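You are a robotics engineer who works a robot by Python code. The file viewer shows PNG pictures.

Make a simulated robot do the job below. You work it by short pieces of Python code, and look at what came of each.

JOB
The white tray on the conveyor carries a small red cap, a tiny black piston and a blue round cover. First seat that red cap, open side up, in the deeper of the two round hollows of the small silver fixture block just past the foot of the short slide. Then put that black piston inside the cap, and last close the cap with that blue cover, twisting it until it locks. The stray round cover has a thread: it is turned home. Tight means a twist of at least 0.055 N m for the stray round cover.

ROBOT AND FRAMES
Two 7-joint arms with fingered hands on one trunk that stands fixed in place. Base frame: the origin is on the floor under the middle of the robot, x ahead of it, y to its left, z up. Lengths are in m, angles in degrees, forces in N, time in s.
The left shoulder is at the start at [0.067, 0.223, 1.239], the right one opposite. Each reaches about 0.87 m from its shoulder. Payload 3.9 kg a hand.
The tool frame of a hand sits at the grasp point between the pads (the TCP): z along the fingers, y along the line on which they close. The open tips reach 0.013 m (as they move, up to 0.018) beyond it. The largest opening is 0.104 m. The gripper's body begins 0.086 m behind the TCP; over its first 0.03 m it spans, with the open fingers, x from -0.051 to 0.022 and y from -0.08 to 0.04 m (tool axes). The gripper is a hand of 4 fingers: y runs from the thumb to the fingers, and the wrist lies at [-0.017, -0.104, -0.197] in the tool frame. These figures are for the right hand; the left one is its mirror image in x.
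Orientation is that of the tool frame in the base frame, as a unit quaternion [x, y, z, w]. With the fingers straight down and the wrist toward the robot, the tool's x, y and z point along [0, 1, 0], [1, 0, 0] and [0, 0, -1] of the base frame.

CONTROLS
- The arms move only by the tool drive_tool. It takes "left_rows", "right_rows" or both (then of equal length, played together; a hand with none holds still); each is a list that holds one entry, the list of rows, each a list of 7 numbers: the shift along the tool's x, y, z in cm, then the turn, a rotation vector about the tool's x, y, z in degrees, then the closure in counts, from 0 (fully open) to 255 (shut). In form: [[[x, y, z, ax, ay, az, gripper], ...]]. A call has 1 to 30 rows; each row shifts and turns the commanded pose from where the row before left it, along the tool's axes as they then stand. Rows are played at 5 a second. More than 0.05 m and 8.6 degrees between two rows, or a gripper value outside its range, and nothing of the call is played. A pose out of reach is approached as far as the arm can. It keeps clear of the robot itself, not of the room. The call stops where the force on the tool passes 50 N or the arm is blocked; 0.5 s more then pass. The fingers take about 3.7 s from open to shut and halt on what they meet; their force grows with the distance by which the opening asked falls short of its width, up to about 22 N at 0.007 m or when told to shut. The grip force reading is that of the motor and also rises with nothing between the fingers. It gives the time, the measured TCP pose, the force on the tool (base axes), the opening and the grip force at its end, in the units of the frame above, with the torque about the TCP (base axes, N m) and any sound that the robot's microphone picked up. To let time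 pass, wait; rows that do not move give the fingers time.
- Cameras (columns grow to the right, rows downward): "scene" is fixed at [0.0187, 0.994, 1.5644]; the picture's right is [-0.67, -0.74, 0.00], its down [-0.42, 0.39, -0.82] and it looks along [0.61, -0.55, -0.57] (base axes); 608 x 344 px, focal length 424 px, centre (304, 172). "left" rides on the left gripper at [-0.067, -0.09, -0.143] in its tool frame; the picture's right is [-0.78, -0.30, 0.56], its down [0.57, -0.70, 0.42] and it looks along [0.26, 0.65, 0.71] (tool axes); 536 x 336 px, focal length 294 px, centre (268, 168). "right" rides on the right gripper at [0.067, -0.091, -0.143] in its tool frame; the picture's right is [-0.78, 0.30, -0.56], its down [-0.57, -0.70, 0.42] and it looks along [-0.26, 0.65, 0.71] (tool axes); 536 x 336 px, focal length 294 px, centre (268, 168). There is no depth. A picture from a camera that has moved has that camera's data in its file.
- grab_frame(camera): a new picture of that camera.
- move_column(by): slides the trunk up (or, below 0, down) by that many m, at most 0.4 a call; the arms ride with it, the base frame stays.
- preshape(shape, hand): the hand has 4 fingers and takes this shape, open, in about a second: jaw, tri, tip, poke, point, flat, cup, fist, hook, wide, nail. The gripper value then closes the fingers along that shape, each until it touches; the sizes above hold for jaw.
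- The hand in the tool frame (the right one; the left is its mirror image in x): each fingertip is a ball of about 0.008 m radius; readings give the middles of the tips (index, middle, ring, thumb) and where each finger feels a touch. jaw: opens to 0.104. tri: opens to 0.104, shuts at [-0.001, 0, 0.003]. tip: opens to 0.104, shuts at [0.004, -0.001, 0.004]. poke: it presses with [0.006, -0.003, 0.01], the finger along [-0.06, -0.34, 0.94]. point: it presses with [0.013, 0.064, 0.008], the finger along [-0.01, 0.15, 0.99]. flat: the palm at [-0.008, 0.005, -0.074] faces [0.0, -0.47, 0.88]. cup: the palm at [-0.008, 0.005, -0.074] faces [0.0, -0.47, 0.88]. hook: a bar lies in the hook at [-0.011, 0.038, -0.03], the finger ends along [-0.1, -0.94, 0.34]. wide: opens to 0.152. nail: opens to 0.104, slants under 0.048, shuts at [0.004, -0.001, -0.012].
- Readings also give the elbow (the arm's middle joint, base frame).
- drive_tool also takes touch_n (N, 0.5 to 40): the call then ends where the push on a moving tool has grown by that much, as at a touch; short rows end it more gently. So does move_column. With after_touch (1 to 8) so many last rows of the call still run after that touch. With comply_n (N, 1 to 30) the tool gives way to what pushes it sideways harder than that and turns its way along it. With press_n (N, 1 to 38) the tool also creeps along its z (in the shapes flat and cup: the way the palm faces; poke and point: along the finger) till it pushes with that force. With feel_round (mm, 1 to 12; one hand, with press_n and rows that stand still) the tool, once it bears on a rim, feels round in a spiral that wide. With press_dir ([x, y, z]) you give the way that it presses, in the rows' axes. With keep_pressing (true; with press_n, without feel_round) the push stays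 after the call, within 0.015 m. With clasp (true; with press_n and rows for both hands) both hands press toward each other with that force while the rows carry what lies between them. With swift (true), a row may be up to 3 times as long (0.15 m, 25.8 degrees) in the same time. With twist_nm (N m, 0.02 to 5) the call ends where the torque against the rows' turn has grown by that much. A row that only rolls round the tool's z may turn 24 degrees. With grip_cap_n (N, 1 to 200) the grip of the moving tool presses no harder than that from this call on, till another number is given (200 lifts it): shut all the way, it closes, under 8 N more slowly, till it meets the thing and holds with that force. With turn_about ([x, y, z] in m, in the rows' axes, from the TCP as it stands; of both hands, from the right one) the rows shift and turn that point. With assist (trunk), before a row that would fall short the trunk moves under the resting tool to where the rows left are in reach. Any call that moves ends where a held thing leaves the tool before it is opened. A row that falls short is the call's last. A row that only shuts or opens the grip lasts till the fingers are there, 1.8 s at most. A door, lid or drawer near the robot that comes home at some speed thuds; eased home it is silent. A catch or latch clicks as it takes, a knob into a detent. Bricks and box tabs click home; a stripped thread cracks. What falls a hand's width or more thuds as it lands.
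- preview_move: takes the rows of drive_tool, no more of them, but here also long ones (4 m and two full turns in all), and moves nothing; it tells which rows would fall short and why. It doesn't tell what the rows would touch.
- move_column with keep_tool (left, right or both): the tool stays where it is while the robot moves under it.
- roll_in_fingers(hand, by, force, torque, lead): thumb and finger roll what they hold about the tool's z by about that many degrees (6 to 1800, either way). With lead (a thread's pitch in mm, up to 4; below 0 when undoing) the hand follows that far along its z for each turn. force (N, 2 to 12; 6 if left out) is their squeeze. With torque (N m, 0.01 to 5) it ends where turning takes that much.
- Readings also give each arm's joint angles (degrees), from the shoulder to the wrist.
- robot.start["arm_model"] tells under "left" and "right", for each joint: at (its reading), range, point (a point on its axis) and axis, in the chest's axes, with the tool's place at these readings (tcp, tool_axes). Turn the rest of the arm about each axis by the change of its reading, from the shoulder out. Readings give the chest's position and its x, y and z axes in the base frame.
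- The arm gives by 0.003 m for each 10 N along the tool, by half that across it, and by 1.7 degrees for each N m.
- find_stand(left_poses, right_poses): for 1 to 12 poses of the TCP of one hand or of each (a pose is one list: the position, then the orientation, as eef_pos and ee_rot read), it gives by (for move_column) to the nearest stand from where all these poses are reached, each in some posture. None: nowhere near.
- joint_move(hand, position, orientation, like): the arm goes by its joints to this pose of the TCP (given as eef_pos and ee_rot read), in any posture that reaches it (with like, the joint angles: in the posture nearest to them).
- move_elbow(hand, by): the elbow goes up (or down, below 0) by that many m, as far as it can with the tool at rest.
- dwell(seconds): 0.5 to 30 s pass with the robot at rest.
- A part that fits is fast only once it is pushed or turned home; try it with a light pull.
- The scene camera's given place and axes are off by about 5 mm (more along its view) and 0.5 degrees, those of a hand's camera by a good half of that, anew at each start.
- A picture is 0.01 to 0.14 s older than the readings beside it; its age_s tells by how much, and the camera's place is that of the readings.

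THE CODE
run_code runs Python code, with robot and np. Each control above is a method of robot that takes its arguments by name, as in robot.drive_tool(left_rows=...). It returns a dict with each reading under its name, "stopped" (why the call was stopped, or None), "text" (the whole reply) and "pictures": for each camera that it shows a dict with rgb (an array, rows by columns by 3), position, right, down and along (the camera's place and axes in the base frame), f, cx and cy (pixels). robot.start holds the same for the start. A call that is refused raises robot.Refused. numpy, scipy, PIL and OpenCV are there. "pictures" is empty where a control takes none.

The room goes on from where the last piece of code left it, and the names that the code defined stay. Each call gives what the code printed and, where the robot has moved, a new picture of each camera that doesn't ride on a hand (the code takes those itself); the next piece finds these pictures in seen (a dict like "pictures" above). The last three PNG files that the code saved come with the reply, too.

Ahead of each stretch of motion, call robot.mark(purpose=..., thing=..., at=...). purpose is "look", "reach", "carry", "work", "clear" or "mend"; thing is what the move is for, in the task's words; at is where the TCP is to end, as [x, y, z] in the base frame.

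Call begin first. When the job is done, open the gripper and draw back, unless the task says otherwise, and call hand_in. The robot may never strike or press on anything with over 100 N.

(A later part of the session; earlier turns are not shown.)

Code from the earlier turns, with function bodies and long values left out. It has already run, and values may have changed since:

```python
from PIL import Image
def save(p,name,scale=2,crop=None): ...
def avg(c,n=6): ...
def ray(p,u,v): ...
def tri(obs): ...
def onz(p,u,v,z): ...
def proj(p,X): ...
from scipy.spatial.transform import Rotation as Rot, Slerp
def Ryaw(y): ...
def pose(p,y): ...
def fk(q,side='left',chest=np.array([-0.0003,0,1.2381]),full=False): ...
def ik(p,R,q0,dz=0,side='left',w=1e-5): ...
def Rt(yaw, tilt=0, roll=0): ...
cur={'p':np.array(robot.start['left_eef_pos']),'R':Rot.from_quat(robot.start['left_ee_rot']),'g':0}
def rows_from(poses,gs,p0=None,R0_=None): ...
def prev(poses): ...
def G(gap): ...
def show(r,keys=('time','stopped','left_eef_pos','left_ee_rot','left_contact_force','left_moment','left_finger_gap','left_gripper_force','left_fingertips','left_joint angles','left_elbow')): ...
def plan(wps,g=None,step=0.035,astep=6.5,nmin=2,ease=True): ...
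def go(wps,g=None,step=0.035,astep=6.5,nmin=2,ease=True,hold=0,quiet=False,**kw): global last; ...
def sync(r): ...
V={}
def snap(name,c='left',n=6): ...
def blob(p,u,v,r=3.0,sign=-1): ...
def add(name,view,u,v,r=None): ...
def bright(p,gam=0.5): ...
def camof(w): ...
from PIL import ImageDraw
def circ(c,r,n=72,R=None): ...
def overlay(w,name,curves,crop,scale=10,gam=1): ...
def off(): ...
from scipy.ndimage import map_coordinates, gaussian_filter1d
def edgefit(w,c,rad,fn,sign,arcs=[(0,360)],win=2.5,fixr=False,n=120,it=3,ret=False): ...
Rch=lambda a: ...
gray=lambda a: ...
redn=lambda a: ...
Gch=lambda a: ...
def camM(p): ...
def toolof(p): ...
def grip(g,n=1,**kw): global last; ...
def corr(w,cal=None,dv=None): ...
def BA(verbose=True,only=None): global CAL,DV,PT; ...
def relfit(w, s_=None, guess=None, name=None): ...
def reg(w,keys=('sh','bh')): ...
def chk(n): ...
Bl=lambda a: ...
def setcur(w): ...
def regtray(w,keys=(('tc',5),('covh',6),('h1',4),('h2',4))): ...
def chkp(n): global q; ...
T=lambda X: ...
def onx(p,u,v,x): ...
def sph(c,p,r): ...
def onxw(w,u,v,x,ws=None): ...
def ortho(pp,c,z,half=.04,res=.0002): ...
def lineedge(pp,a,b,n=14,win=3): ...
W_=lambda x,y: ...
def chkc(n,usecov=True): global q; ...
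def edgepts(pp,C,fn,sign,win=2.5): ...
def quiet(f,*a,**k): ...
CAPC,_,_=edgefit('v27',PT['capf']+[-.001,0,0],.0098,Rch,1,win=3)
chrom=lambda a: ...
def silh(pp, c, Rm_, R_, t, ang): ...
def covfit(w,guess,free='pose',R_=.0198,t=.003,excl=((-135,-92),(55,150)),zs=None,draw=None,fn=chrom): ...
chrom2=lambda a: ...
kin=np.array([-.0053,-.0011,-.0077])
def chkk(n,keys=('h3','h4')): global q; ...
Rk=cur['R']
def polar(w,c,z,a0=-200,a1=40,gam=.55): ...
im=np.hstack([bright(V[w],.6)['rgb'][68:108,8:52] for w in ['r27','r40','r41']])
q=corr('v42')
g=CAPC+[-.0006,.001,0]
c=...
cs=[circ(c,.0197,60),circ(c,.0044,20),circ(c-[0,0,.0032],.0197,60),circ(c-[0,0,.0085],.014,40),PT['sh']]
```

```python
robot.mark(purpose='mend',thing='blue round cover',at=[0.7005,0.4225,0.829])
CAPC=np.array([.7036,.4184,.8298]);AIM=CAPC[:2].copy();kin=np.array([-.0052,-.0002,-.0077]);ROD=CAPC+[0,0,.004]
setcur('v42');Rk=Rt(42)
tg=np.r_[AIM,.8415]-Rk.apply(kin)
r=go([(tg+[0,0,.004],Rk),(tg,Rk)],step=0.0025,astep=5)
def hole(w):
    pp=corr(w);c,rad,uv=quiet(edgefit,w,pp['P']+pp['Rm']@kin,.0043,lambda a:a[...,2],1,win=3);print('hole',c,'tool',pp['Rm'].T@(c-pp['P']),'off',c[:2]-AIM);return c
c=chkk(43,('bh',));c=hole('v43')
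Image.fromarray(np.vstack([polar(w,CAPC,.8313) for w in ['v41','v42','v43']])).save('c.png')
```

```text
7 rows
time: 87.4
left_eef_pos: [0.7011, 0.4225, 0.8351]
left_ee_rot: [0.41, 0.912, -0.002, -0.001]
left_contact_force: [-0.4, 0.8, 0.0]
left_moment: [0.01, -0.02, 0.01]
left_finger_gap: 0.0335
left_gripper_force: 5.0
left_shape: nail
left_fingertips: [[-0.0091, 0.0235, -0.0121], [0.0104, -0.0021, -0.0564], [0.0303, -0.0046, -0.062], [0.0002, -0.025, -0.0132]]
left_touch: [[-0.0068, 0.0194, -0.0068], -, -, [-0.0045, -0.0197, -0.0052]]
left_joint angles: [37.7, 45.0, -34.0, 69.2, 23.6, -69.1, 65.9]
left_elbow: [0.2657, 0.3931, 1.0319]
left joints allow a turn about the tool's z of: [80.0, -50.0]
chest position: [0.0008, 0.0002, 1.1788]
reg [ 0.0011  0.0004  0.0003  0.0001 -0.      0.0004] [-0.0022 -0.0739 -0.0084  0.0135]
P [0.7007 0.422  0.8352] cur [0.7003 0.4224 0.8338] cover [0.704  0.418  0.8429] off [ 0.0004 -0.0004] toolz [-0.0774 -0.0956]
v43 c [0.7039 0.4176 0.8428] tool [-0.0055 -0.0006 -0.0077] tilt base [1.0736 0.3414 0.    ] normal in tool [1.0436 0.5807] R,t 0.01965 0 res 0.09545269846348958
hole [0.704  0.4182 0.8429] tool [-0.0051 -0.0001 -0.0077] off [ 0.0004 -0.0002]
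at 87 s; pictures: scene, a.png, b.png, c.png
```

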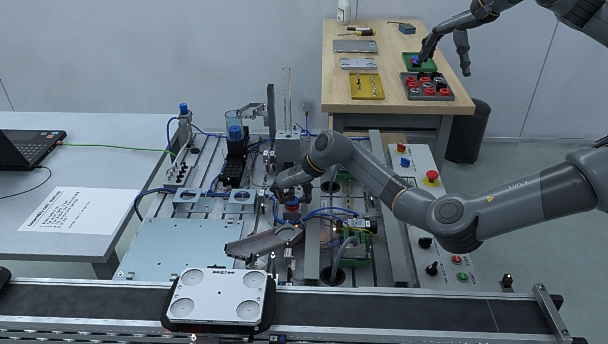

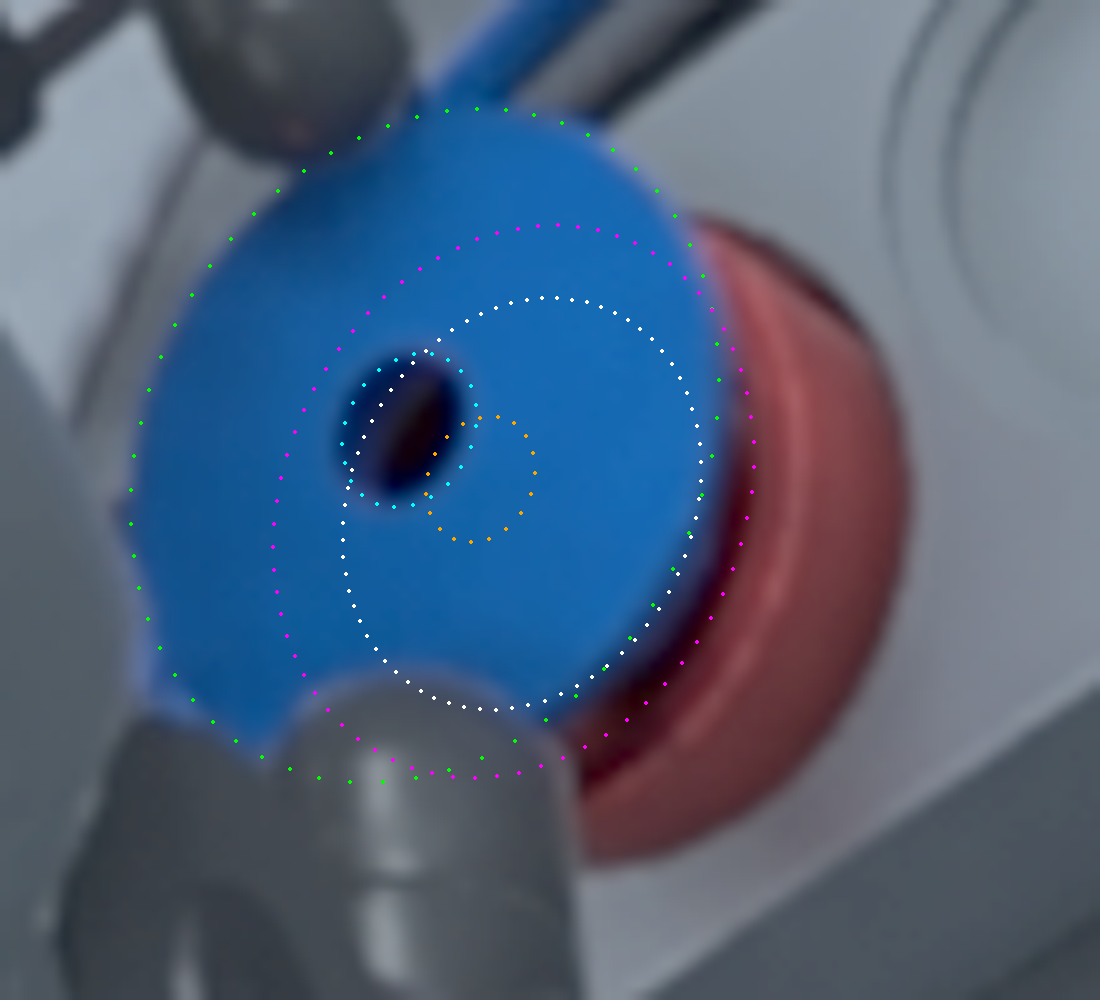

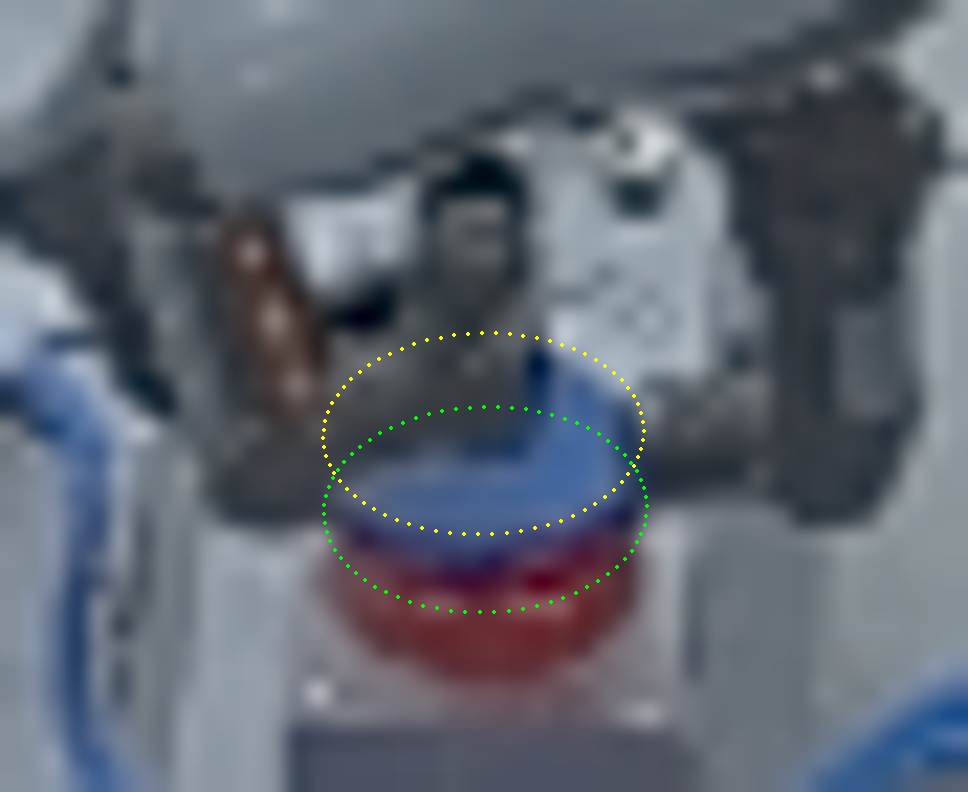

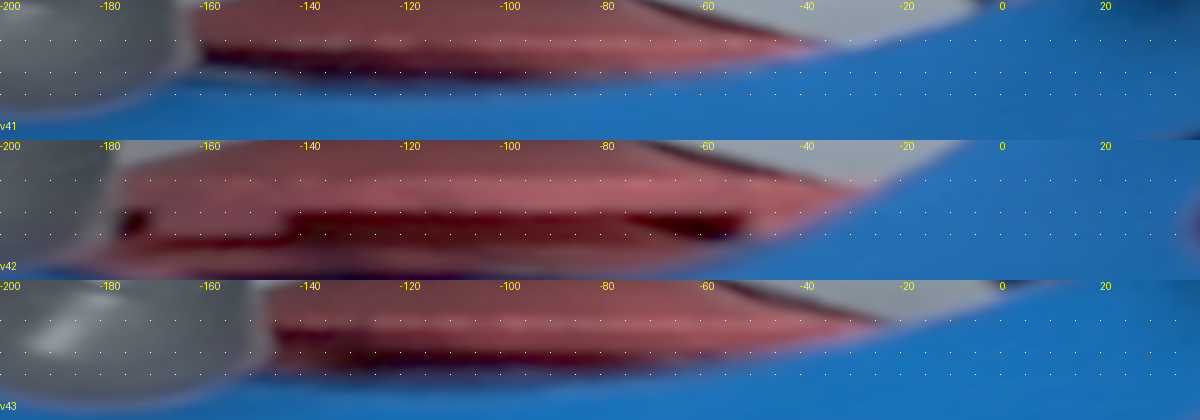

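```python
r=go([(cur['p']+[-.0005,.0002,-.002],Rk)],step=0.001,ease=False)
c=chkk(44,('bh',));c=hole('v44')
```

```text
3 rows
time: 88.3
left_eef_pos: [0.7, 0.4231, 0.8327]
left_ee_rot: [0.41, 0.912, -0.002, -0.001]
left_contact_force: [-0.5, -0.1, 0.2]
left_moment: [0.02, 0.02, -0.02]
left_finger_gap: 0.0337
left_gripper_force: 4.8
left_shape: nail
left_fingertips: [[-0.0091, 0.0235, -0.0121], [0.0104, -0.0021, -0.0564], [0.0303, -0.0046, -0.062], [0.0002, -0.025, -0.0132]]
left_touch: [[-0.0072, 0.0197, -0.0066], -, -, [-0.0046, -0.0195, -0.0045]]
left_joint angles: [37.4, 44.9, -34.0, 69.2, 23.4, -68.9, 66.0]
left_elbow: [0.2606, 0.3913, 1.031]
left joints allow a turn about the tool's z of: [80.0, -50.0]
chest position: [0.0008, 0.0003, 1.1788]
reg [-0.0007  0.0004 -0.0004  0.0001  0.0001  0.0005] [ 0.0186  0.0487 -0.0343 -0.0087]
P [0.6999 0.4224 0.8325] cur [0.6998 0.4226 0.8318] cover [0.7032 0.4184 0.8402] off [-0.0004 -0.    ] toolz [-0.0775 -0.1431]
v44 c [0.7031 0.4179 0.8402] tool [-0.0055 -0.0006 -0.0077] tilt base [1.1913 0.3576 0.    ] normal in tool [1.1849 0.6768] R,t 0.01965 0 res 0.17066082089542078
hole [0.7032 0.4185 0.8402] tool [-0.0051 -0.0001 -0.0077] off [-0.0004  0.0001]
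at 88 s; pictures: scene, a.png, b.png
```

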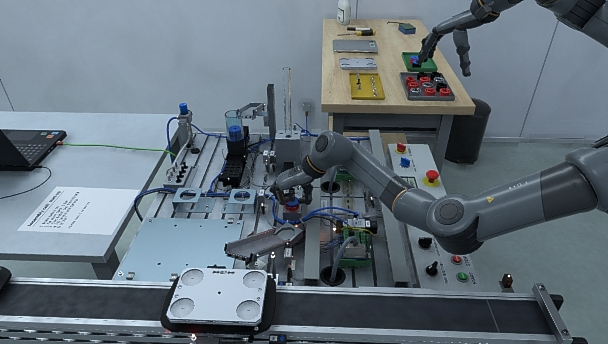

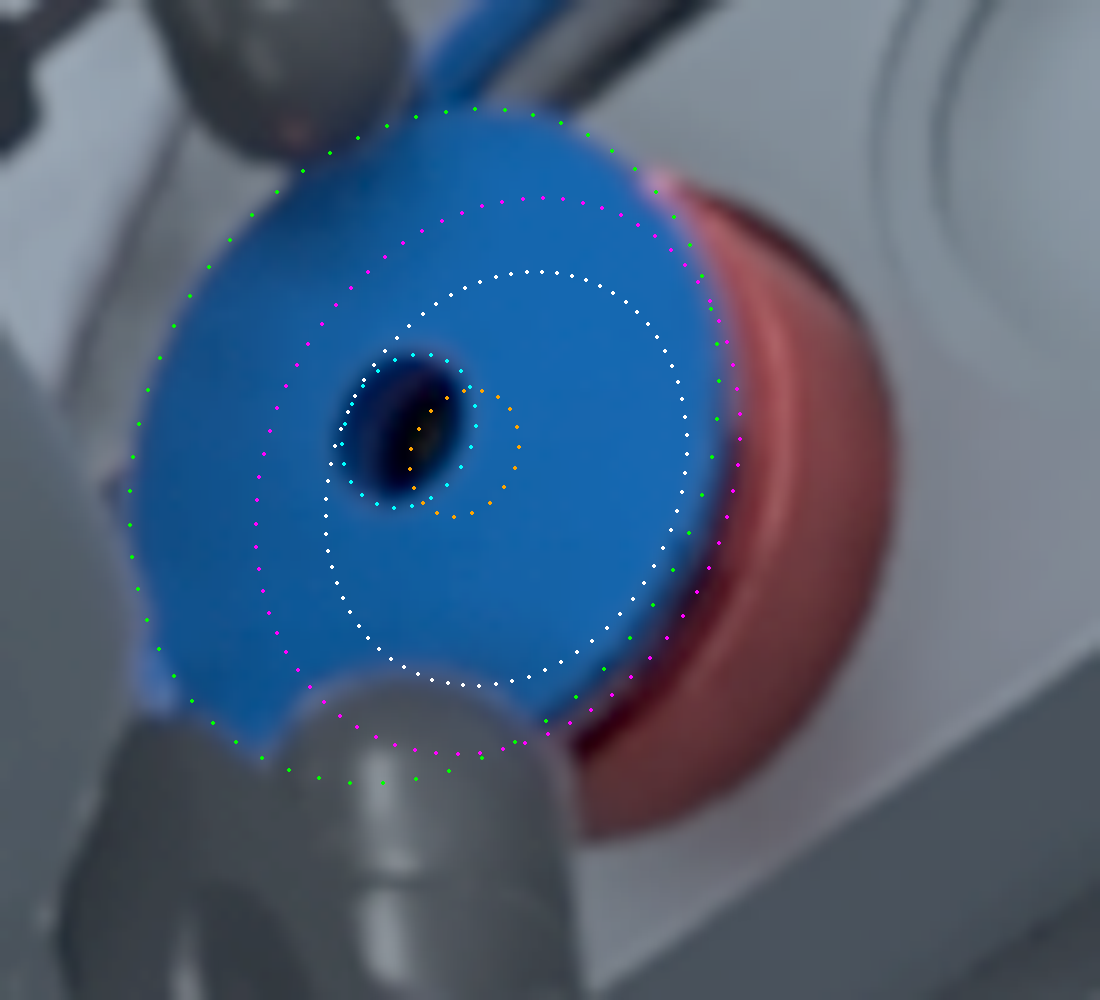

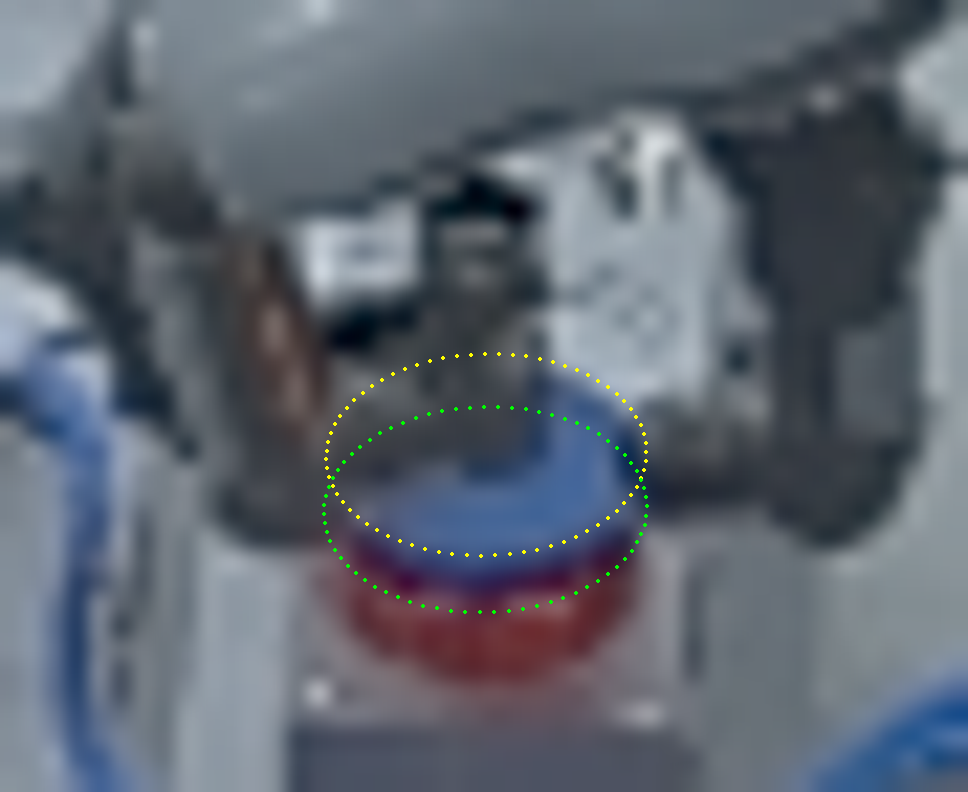

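```python
r=go([(cur['p']+[.0002,0,-.0048],Rk)],step=0.0008,ease=False,touch_n=2)
c=chkk(45,('bh',));c=hole('v45')
save(bright(V['v45'],.45),'c.png',30,(255,206,285,236))
```

```text
7 rows
time: 90.0
left_eef_pos: [0.7008, 0.4227, 0.8273]
left_ee_rot: [0.41, 0.912, -0.002, -0.001]
left_contact_force: [0.1, -0.8, 2.0]
left_moment: [-0.02, 0.03, 0.0]
left_finger_gap: 0.0337
left_gripper_force: 5.5
left_shape: nail
left_fingertips: [[-0.0091, 0.0235, -0.0121], [0.0104, -0.0021, -0.0564], [0.0303, -0.0046, -0.062], [-0.0001, -0.0263, -0.0131]]
left_touch: [[-0.0071, 0.019, -0.0071], -, -, [-0.0043, -0.0201, -0.0055]]
left_joint angles: [37.4, 44.6, -34.2, 68.6, 23.1, -68.4, 66.2]
left_elbow: [0.2645, 0.3898, 1.0314]
left joints allow a turn about the tool's z of: [80.0, -50.0]
chest position: [0.0009, 0.0002, 1.1788]
reg [ 0.0002  0.001  -0.0003  0.0006  0.0009 -0.0001] [-0.0375 -0.0801  0.0089  0.0737]
P [0.7001 0.4215 0.828 ] cur [0.7    0.4226 0.827 ] cover [0.7034 0.4175 0.8357] off [-0.0002 -0.0009] toolz [-0.1101 -0.2065]
v45 c [0.703  0.4171 0.8357] tool [-0.0053 -0.0008 -0.0077] tilt base [ 0.5687 -1.2382  0.    ] normal in tool [-0.3141  1.523 ] R,t 0.01965 0 res 0.15076645954943046
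hole [0.7031 0.4177 0.8357] tool [-0.0049 -0.0003 -0.0077] off [-0.0005 -0.0007]
at 90 s; pictures: scene, a.png, b.png, c.png
```

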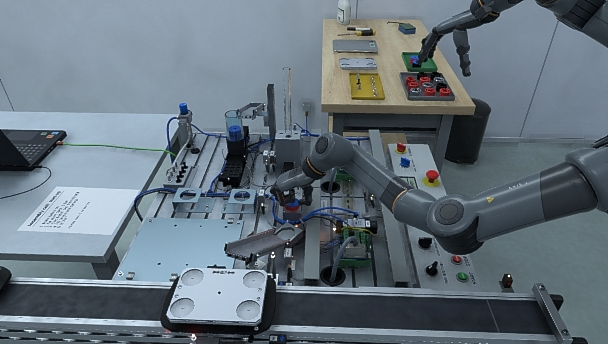

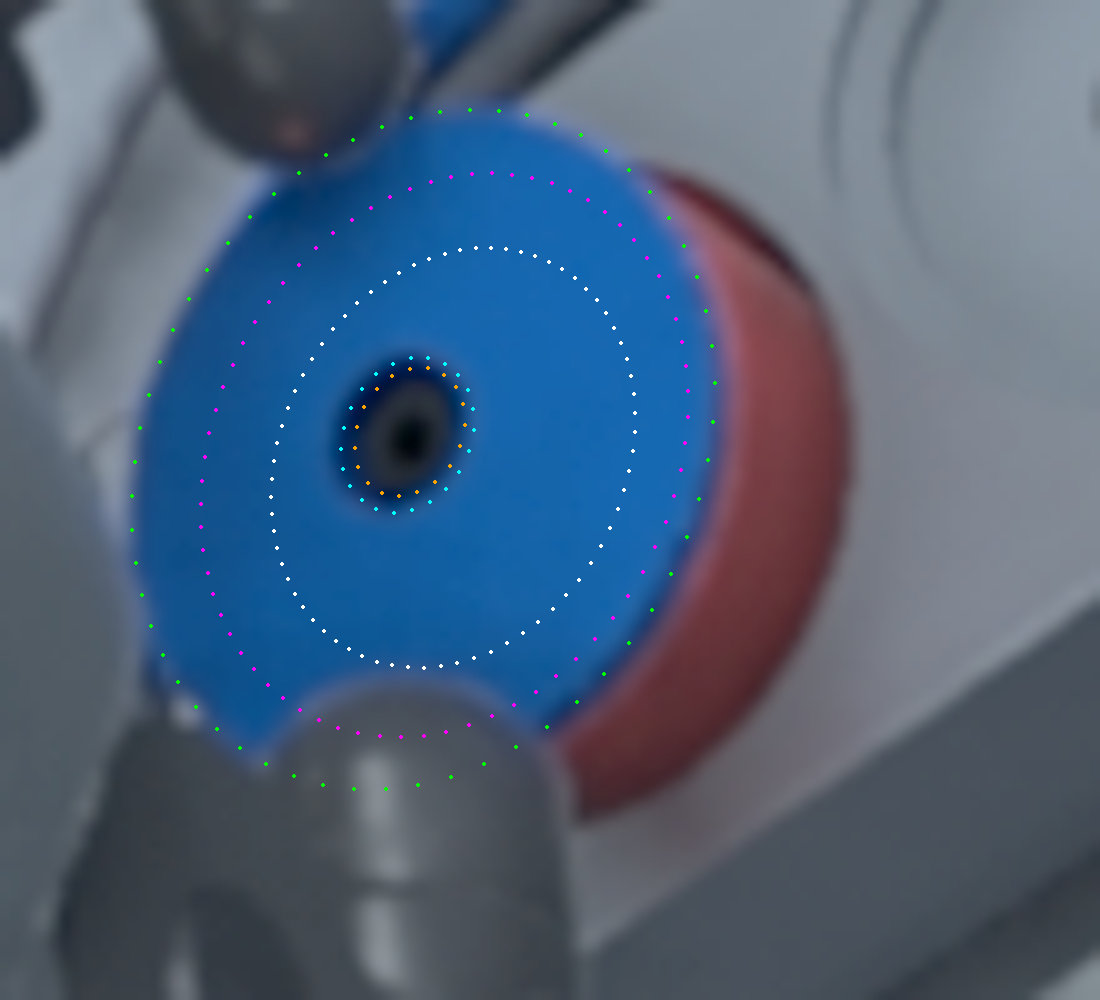

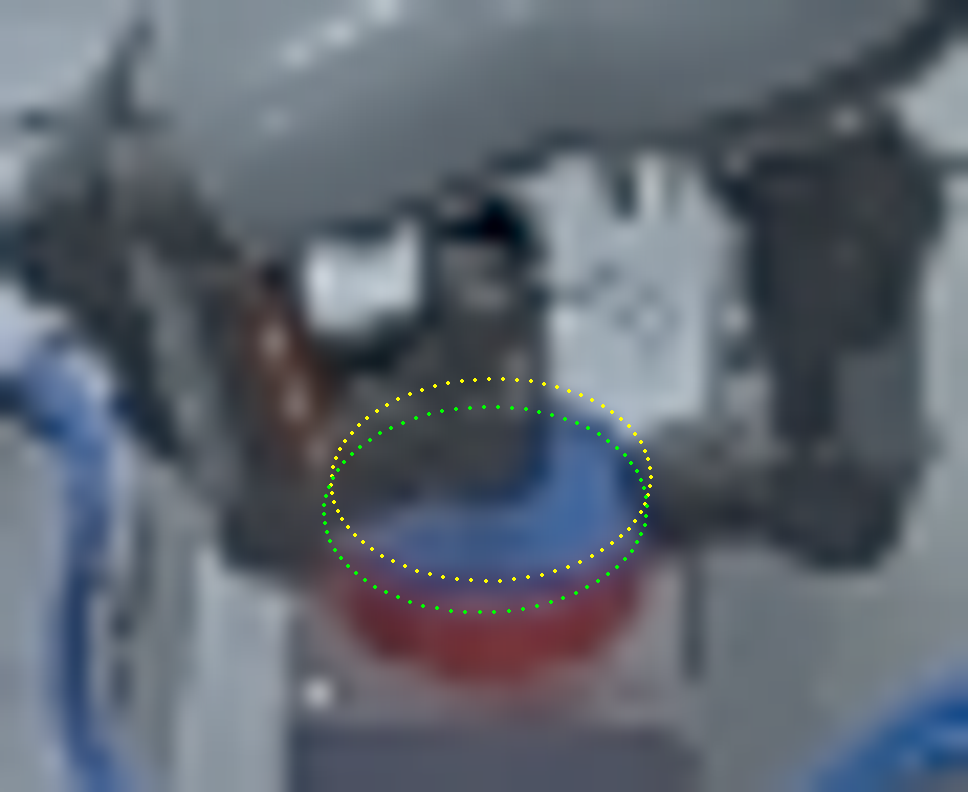

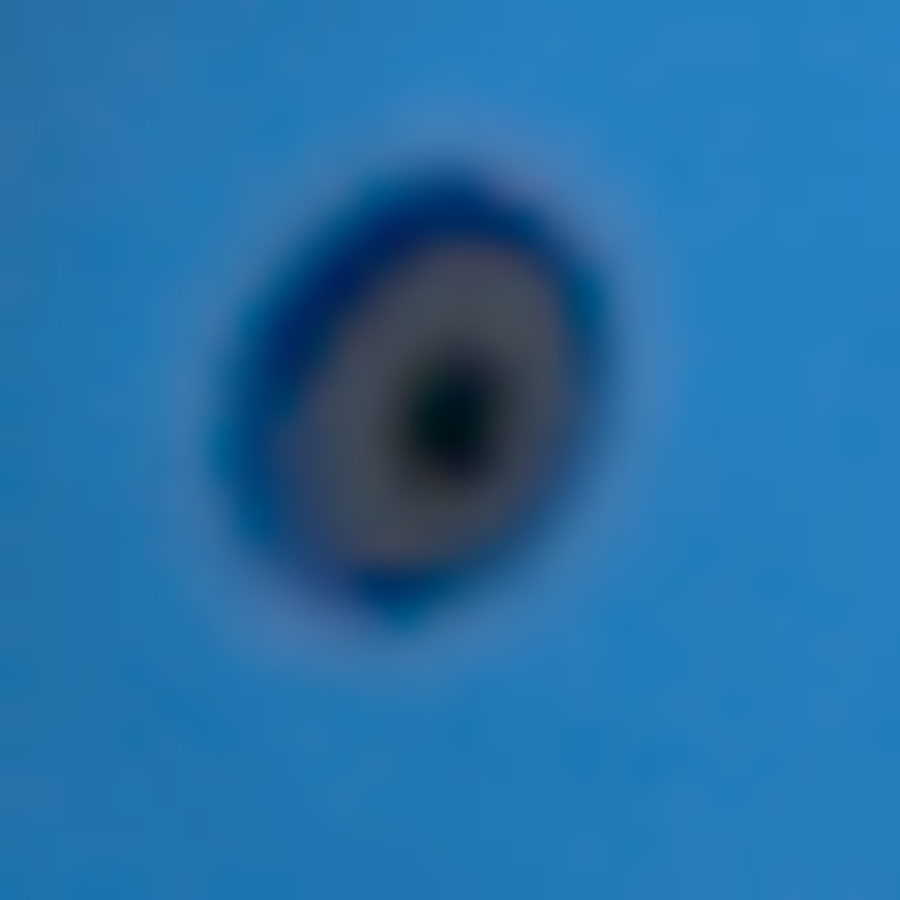

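```python
robot.mark(purpose='reach',thing='blue round cover',at=[0.7035,0.418,0.8425])
cur['p']=corr('v45')['P']-[0,0,.0007]
r=go([(cur['p']+[0,0,.0007],Rk)],g=G(0.043),nmin=1,hold=1)
c=chkk(46,('bh',));c=hole('v46')
save(bright(V['v46'],.45),'c.png',30,(255,206,285,236))
```

```text
2 rows
time: 91.5
left_eef_pos: [0.7009, 0.4219, 0.8277]
left_ee_rot: [0.41, 0.912, -0.002, -0.001]
left_contact_force: [-0.4, -0.7, -0.2]
left_moment: [-0.01, 0.0, -0.02]
left_finger_gap: 0.0431
left_gripper_force: 0.0
left_shape: nail
left_fingertips: [[-0.0101, 0.0278, -0.0116], [0.0112, -0.0031, -0.0466], [0.0301, -0.0074, -0.0553], [-0.0015, -0.0297, -0.0123]]
left_joint angles: [37.3, 44.6, -34.1, 68.9, 23.1, -68.5, 66.2]
left_elbow: [0.2632, 0.394, 1.0288]
left joints allow a turn about the tool's z of: [80.0, -50.0]
chest position: [0.0008, 0.0002, 1.1788]
reg [ 0.0001  0.0007 -0.0008  0.0006  0.0008  0.0006] [ 0.0333 -0.0465 -0.0353  0.0539]
P [0.6997 0.4211 0.8286] cur [0.7001 0.4215 0.828 ] cover [0.703  0.4171 0.8363] off [-0.0006 -0.0013] toolz [-0.0782 -0.1269]
v46 c [0.7036 0.4186 0.8338] tool [-0.0045  0.0012 -0.0052] tilt base [ 2.2506 -1.5292  0.    ] normal in tool [0.7164 2.7753] R,t 0.01965 0 res 0.1574371444147573
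hole [0.703  0.417  0.8363] tool [-0.0053 -0.0003 -0.0077] off [-0.0006 -0.0014]
at 92 s; pictures: scene, a.png, b.png, c.png
```

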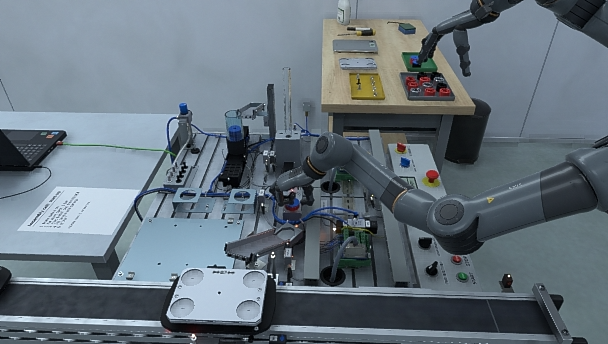

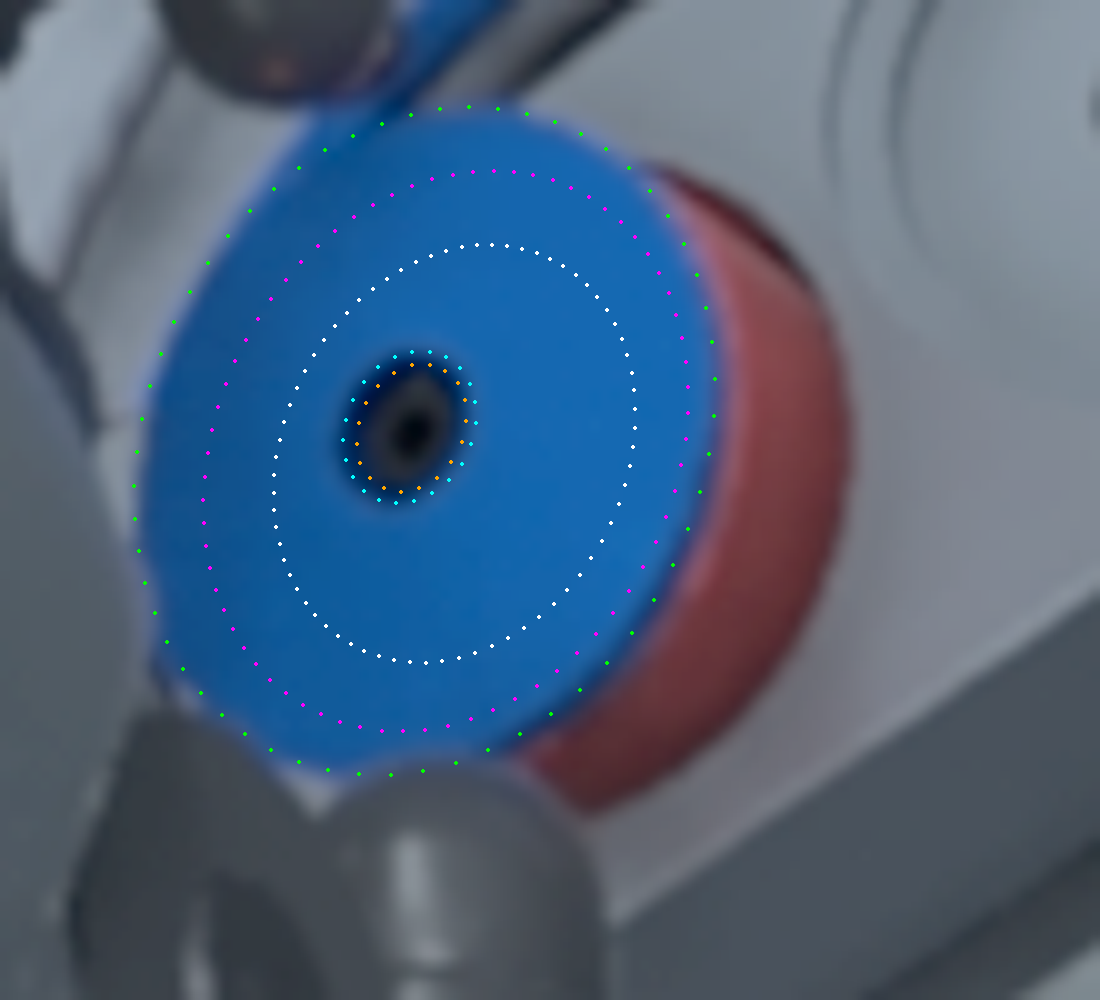

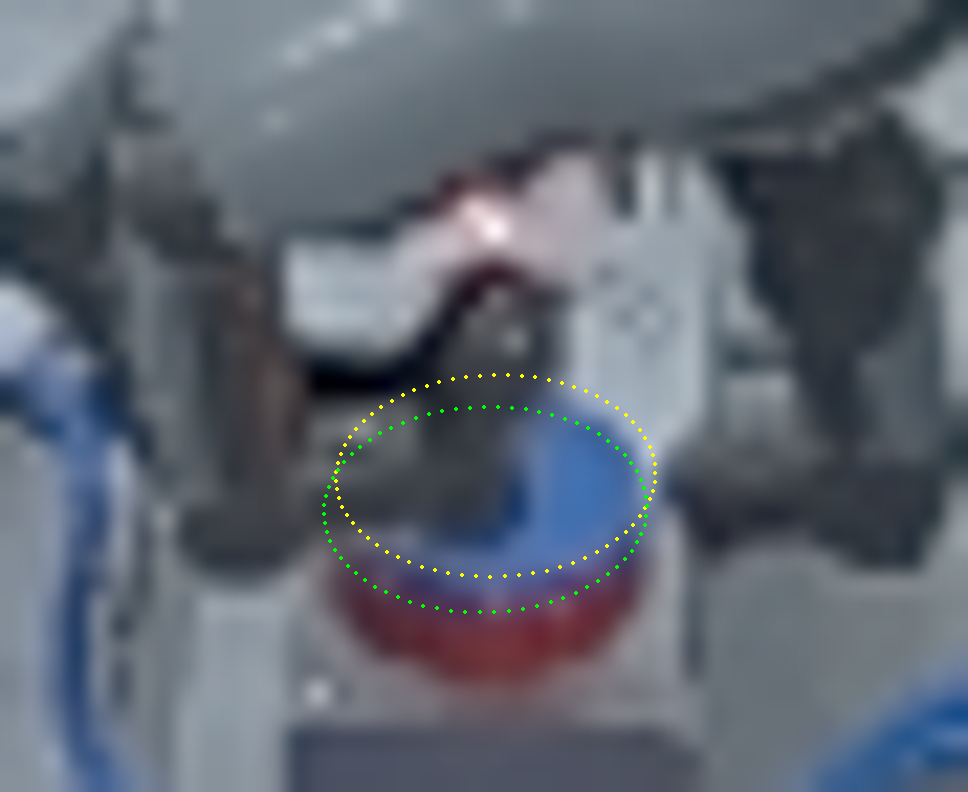

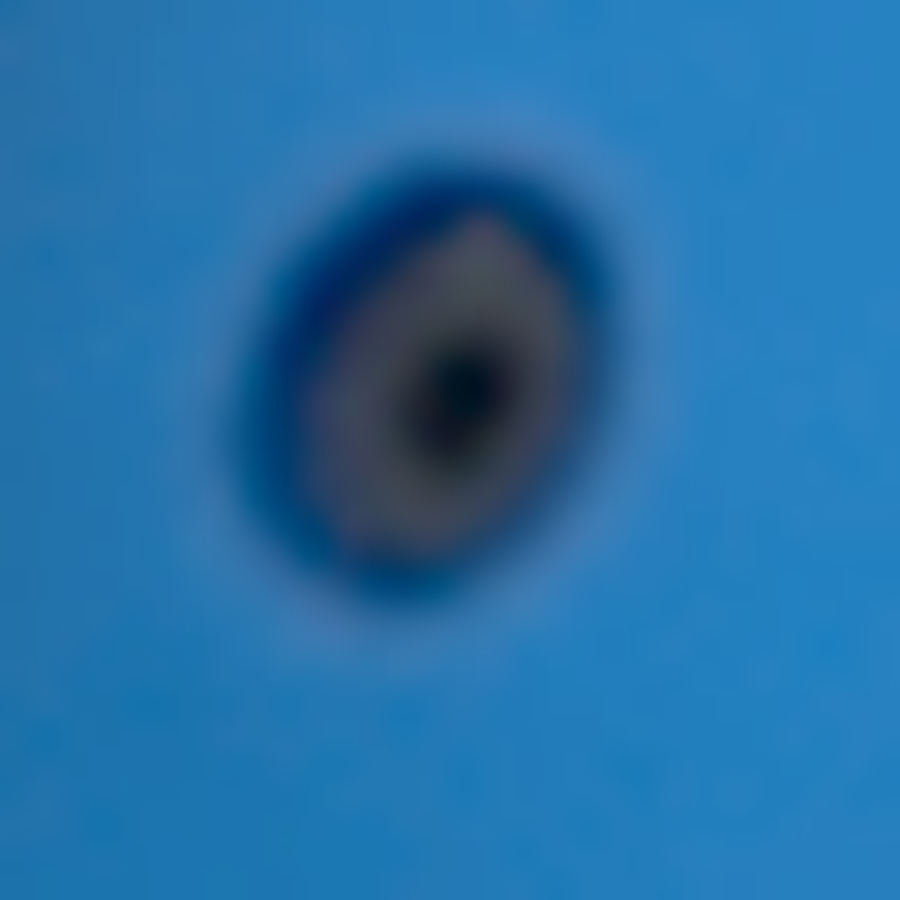

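```python
CC=np.array([.7036,.4179,.8352]);tin=np.array([.0003,-.0005,.007]);Rk=Rt(70)
setcur('v46')
tg=CC-Rk.apply(tin)
r=go([(cur['p']+[0,0,.008],Rt(44)),(np.r_[tg[:2],.855],Rk)],g=G(0.048),step=0.008,astep=6,quiet=True);print(r['stopped'],r['left_eef_pos'],r['left_contact_force'])
p=snap('v47');s=snap('s47','scene')
r=robot.preshape(shape='tri',hand='left');last=r;cur['g']=0;print(r['stopped'],r['left_contact_force'])
r=go([(np.r_[tg[:2],.8435],Rk)],g=G(0.046),step=0.002)
def regf(n,keys=('bh',)):
    global q
    w,s_='v%d'%n,'s%d'%n
    if w not in V: snap(w);snap(s_,'scene')
    c,rad,uv=quiet(edgefit,w,PT['sh'],.0045,gray,1,win=4);add('sh',w,*uv);ks=['sh']
    for k in keys:
        u,v=proj(corr(w),PT[k])
        if 10<v<326 and 10<u<526:
            if k=='bh': c,rad,uv=quiet(edgefit,w,PT[k],.0082,gray,1,win=4);add(k,w,*uv)
            else: quiet(add,k,w,u,v,3.5)
            ks.append(k)
    q=reg(w,ks)
    c,rad,uv=quiet(edgefit,w,CC,.0043,lambda a:a[...,2],1,win=3.5)
    hb=blob(V[w],uv[0]+1,uv[1]+.5,2.8)
    print('P',q['P'],'toolz',np.degrees(q['Rm'][:2,2]),'hole',c,'tool',q['Rm'].T@(c-q['P']),'rod px off',np.array(hb)-uv,'px/mm',proj(q,c-[0,0,.001])-uv)
    tips=q['P']+V[w]['tips']@q['Rm'].T;u,v=uv.astype(int)
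    overlay(w,'a.png',[circ(c,.0197),circ(PT['rim'],.021),tips[[0,1,3]]],(u-55,v-55,u+60,v+65),8,gam=.55)
    overlay(s_,'b.png',[circ(c,.0197),tips[[0,1,3]]],(270,180,314,216),22,gam=.6)
    return c
regf(47,('h3','h4'));c=regf(48,('h3','h4'))
```

```text
None [0.7047, 0.4204, 0.855] [-0.4, -0.1, 0.2]
None [-1.4, 0.0, 0.2]
8 rows
time: 97.3
left_eef_pos: [0.7045, 0.4201, 0.8416]
left_ee_rot: [0.172, 0.985, 0.002, 0.002]
left_contact_force: [-0.2, 0.7, 0.4]
left_moment: [-0.03, 0.04, -0.02]
left_finger_gap: 0.0463
left_gripper_force: 0.1
left_shape: tri
left_fingertips: [[-0.0103, 0.0314, 0.0031], [0.0111, 0.0307, 0.0035], [0.03, -0.0069, -0.0539], [0.0003, -0.0324, 0.003]]
left_joint angles: [46.2, 35.8, -34.3, 56.0, 15.6, -84.3, 88.2]
left_elbow: [0.3, 0.3453, 1.0389]
left joints allow a turn about the tool's z of: [110.0, -20.0]
chest position: [0.0008, 0.0002, 1.1788]
reg [ 0.0017 -0.0001 -0.0008 -0.0016  0.0003 -0.0009] [ 0.0055 -0.0702 -0.0275  0.0305  0.182   0.0131]
P [0.7052 0.4185 0.8546] toolz [ 0.3386 -0.0236] hole [0.7034 0.4178 0.8352] tool [ 0.0015 -0.0013  0.0194] rod px off [0.872  1.1209] px/mm [0.7966 0.4011]
reg [ 0.0006 -0.0002 -0.0002 -0.0003 -0.0001 -0.0005] [ 0.0022 -0.0118 -0.0538 -0.018   0.1082  0.0101]
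P [0.7047 0.4198 0.8436] toolz [ 0.3085 -0.0466] hole [0.7034 0.4179 0.8352] tool [ 0.0006 -0.0023  0.0084] rod px off [0.7896 1.1007] px/mm [0.8656 0.4352]
at 97 s; pictures: scene, a.png, b.png
```

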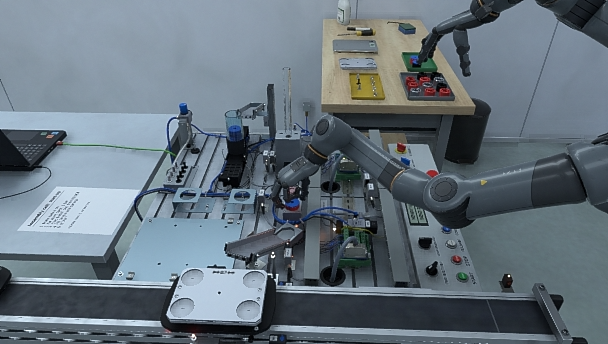

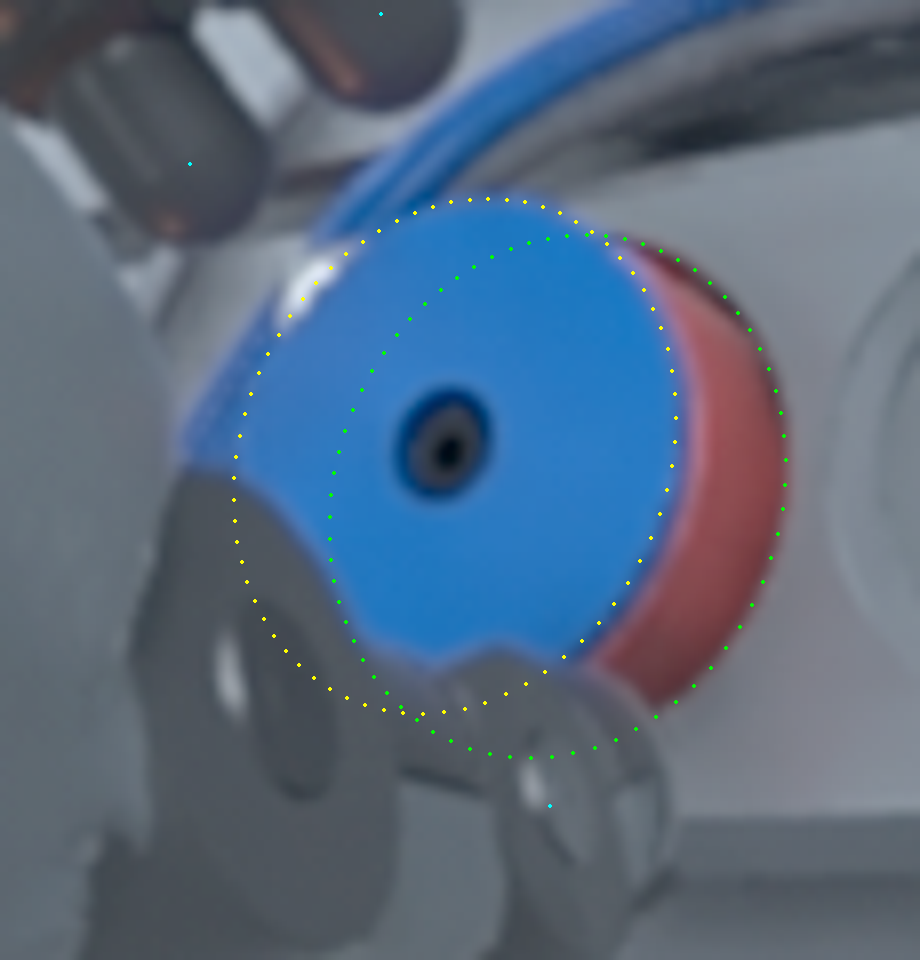

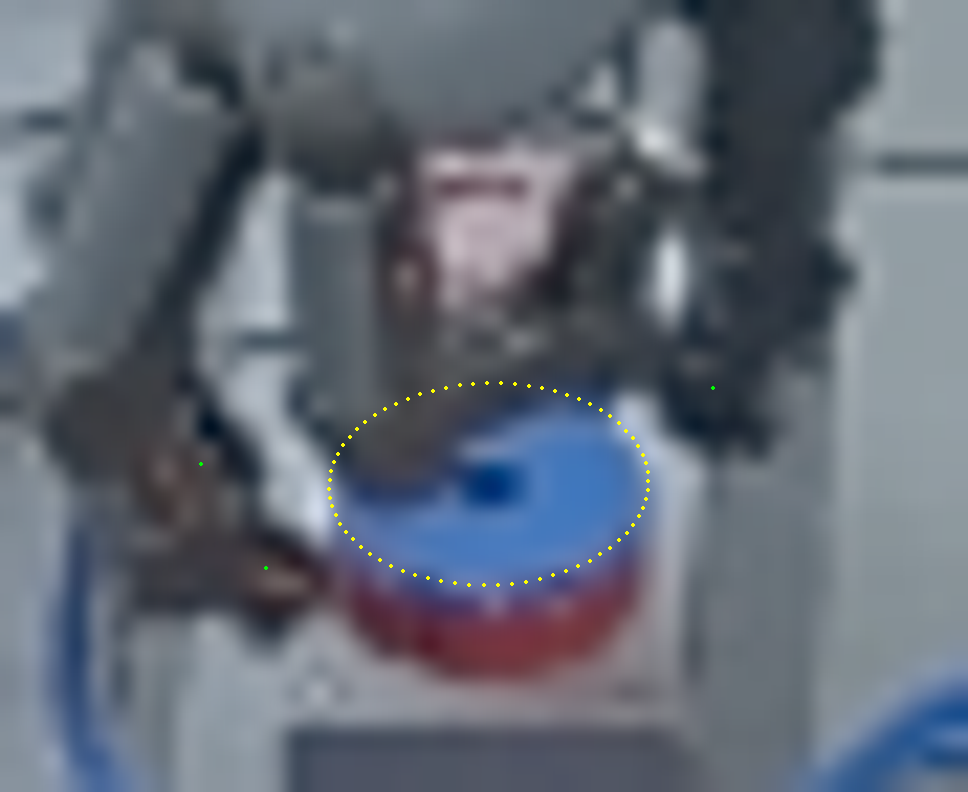

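```python
r=go([(cur['p']+Rk.apply([.0001,-.0015,.0023]),Rk)],step=0.002,quiet=True)
r=grip(255,2,grip_cap_n=12)
c=regf(49,('h3','h4'))
```

```text
time: 99.6
left_eef_pos: [0.7034, 0.4199, 0.8404]
left_ee_rot: [0.172, 0.985, 0.002, 0.002]
left_contact_force: [0.0, 0.4, 2.9]
left_mean force: [-0.01, 0.15, 0.78]
left_moment: [-0.09, -0.01, -0.01]
left_finger_gap: 0.031
left_gripper_force: 4.8
left_shape: tri
left_fingertips: [[-0.0094, 0.0229, 0.0042], [0.0104, 0.0226, 0.0045], [0.0305, -0.006, -0.0602], [-0.0001, -0.0262, 0.0031]]
left_touch: [[-0.0072, 0.0174, 0.0053], [0.0099, 0.0177, 0.0063], -, [0.0009, -0.0211, 0.0064]]
left_joint angles: [45.9, 35.7, -34.3, 56.1, 15.4, -84.3, 88.5]
left_elbow: [0.3029, 0.3478, 1.0404]
left joints allow a turn about the tool's z of: [110.0, -20.0]
chest position: [0.0006, 0.0001, 1.1788]
reg [ 0.0021  0.0006 -0.0003 -0.0009  0.     -0.0002] [ 0.0129 -0.1116 -0.0154 -0.0513  0.1094  0.0911]
P [0.7038 0.4184 0.8418] toolz [ 0.3642 -0.0906] hole [0.7034 0.4184 0.8352] tool [ 0.0004 -0.0001  0.0066] rod px off [0.8494 1.396 ] px/mm [0.8739 0.4517]
at 100 s; pictures: scene, a.png, b.png
```

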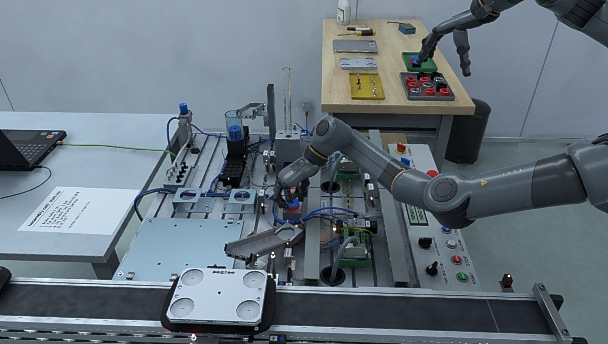

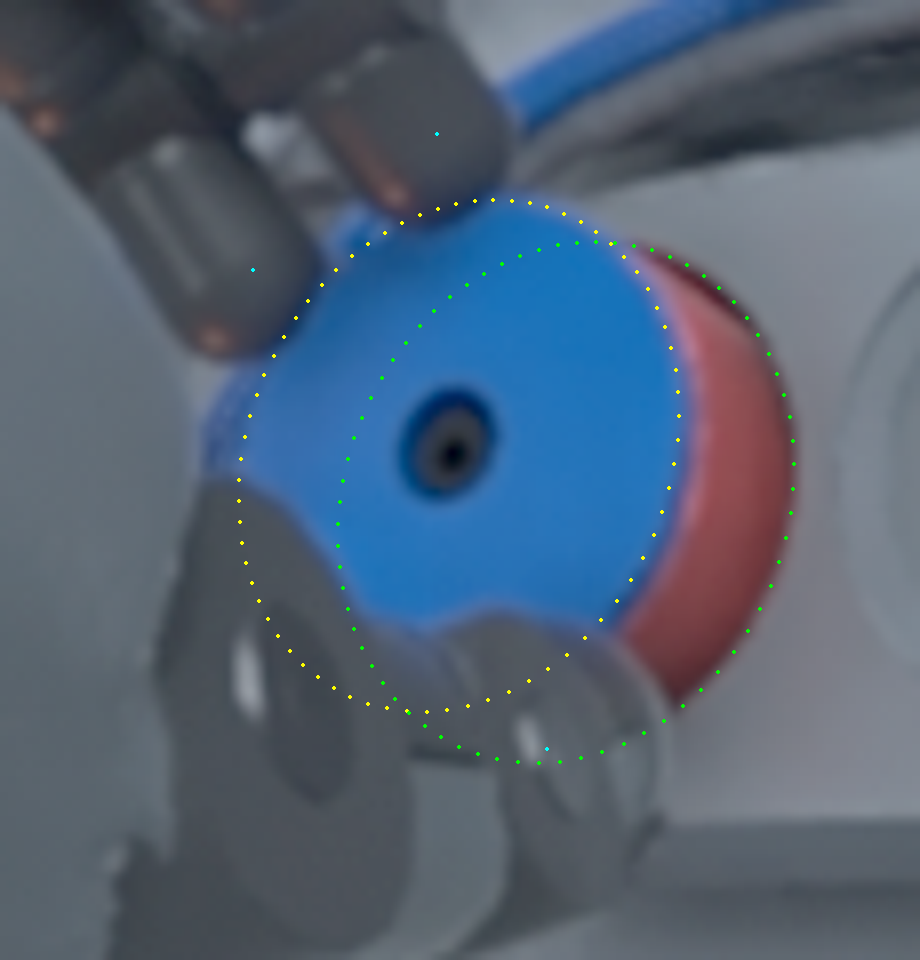

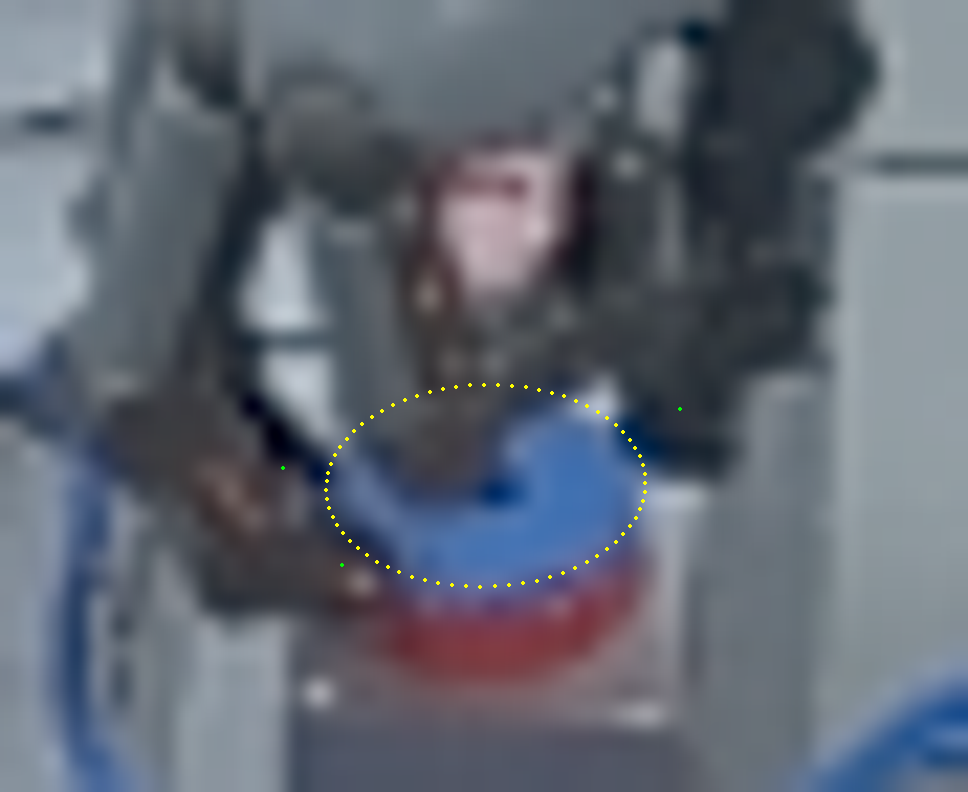

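```python
robot.mark(purpose='work',thing='blue round cover',at=[0.7036,0.418,0.841])
def yawof(r):
    M=Rot.from_quat(r['left_ee_rot']).as_matrix();return np.degrees(np.arctan2(M[1,1],M[0,1]))
def twist(angs,pre=3,F=10,T=.075,**kw):
    global last
    r=robot.drive_tool(left_rows=[[[0,0,0,0,0,0,255]]*pre+[[0,0,0,0,0,float(a),255] for a in angs]],press_n=F,turn_about=[.0004,-.0003,.006],twist_nm=T,**kw);last=r;sync(r);show(r);print('yaw',yawof(r));return r
r=twist([2,4,4,4,4,4,4,4,4,4,2],keep_pressing=True)
c=regf(50)
```

```text
time: 103.7
left_eef_pos: [0.7049, 0.4185, 0.8368]
left_ee_rot: [0.498, 0.867, 0.001, 0.003]
left_contact_force: [0.7, 1.5, 9.6]
left_still pressing with: 10
left_moment: [0.05, -0.07, 0.1]
left_finger_gap: 0.0321
left_gripper_force: 12.3
left_shape: tri
left_fingertips: [[-0.0094, 0.0229, 0.0042], [0.011, 0.0216, 0.0032], [0.0302, -0.0052, -0.064], [-0.0001, -0.0262, 0.0031]]
left_touch: [[-0.0072, 0.0191, 0.0049], [0.0086, 0.0169, 0.0041], -, [-0.0007, -0.0199, 0.0039]]
left_joint angles: [36.1, 46.0, -31.8, 70.6, 27.2, -63.1, 53.9]
left_elbow: [0.2551, 0.4003, 1.03]
left joints allow a turn about the tool's z of: [70.0, -60.0]
chest position: [-0.002, -0.0011, 1.1788]
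yaw 30.25492722623252
reg [ 0.0002 -0.0006 -0.0001 -0.0001 -0.0001 -0.    ] [ 0.0365 -0.0094 -0.0032 -0.0055]
P [0.7041 0.4177 0.8376] toolz [0.4324 0.0349] hole [0.7038 0.4177 0.8352] tool [ 0.0001 -0.0003  0.0024] rod px off [1.019  0.7545] px/mm [0.9102 0.4735]
at 104 s; pictures: scene, a.png, b.png
```

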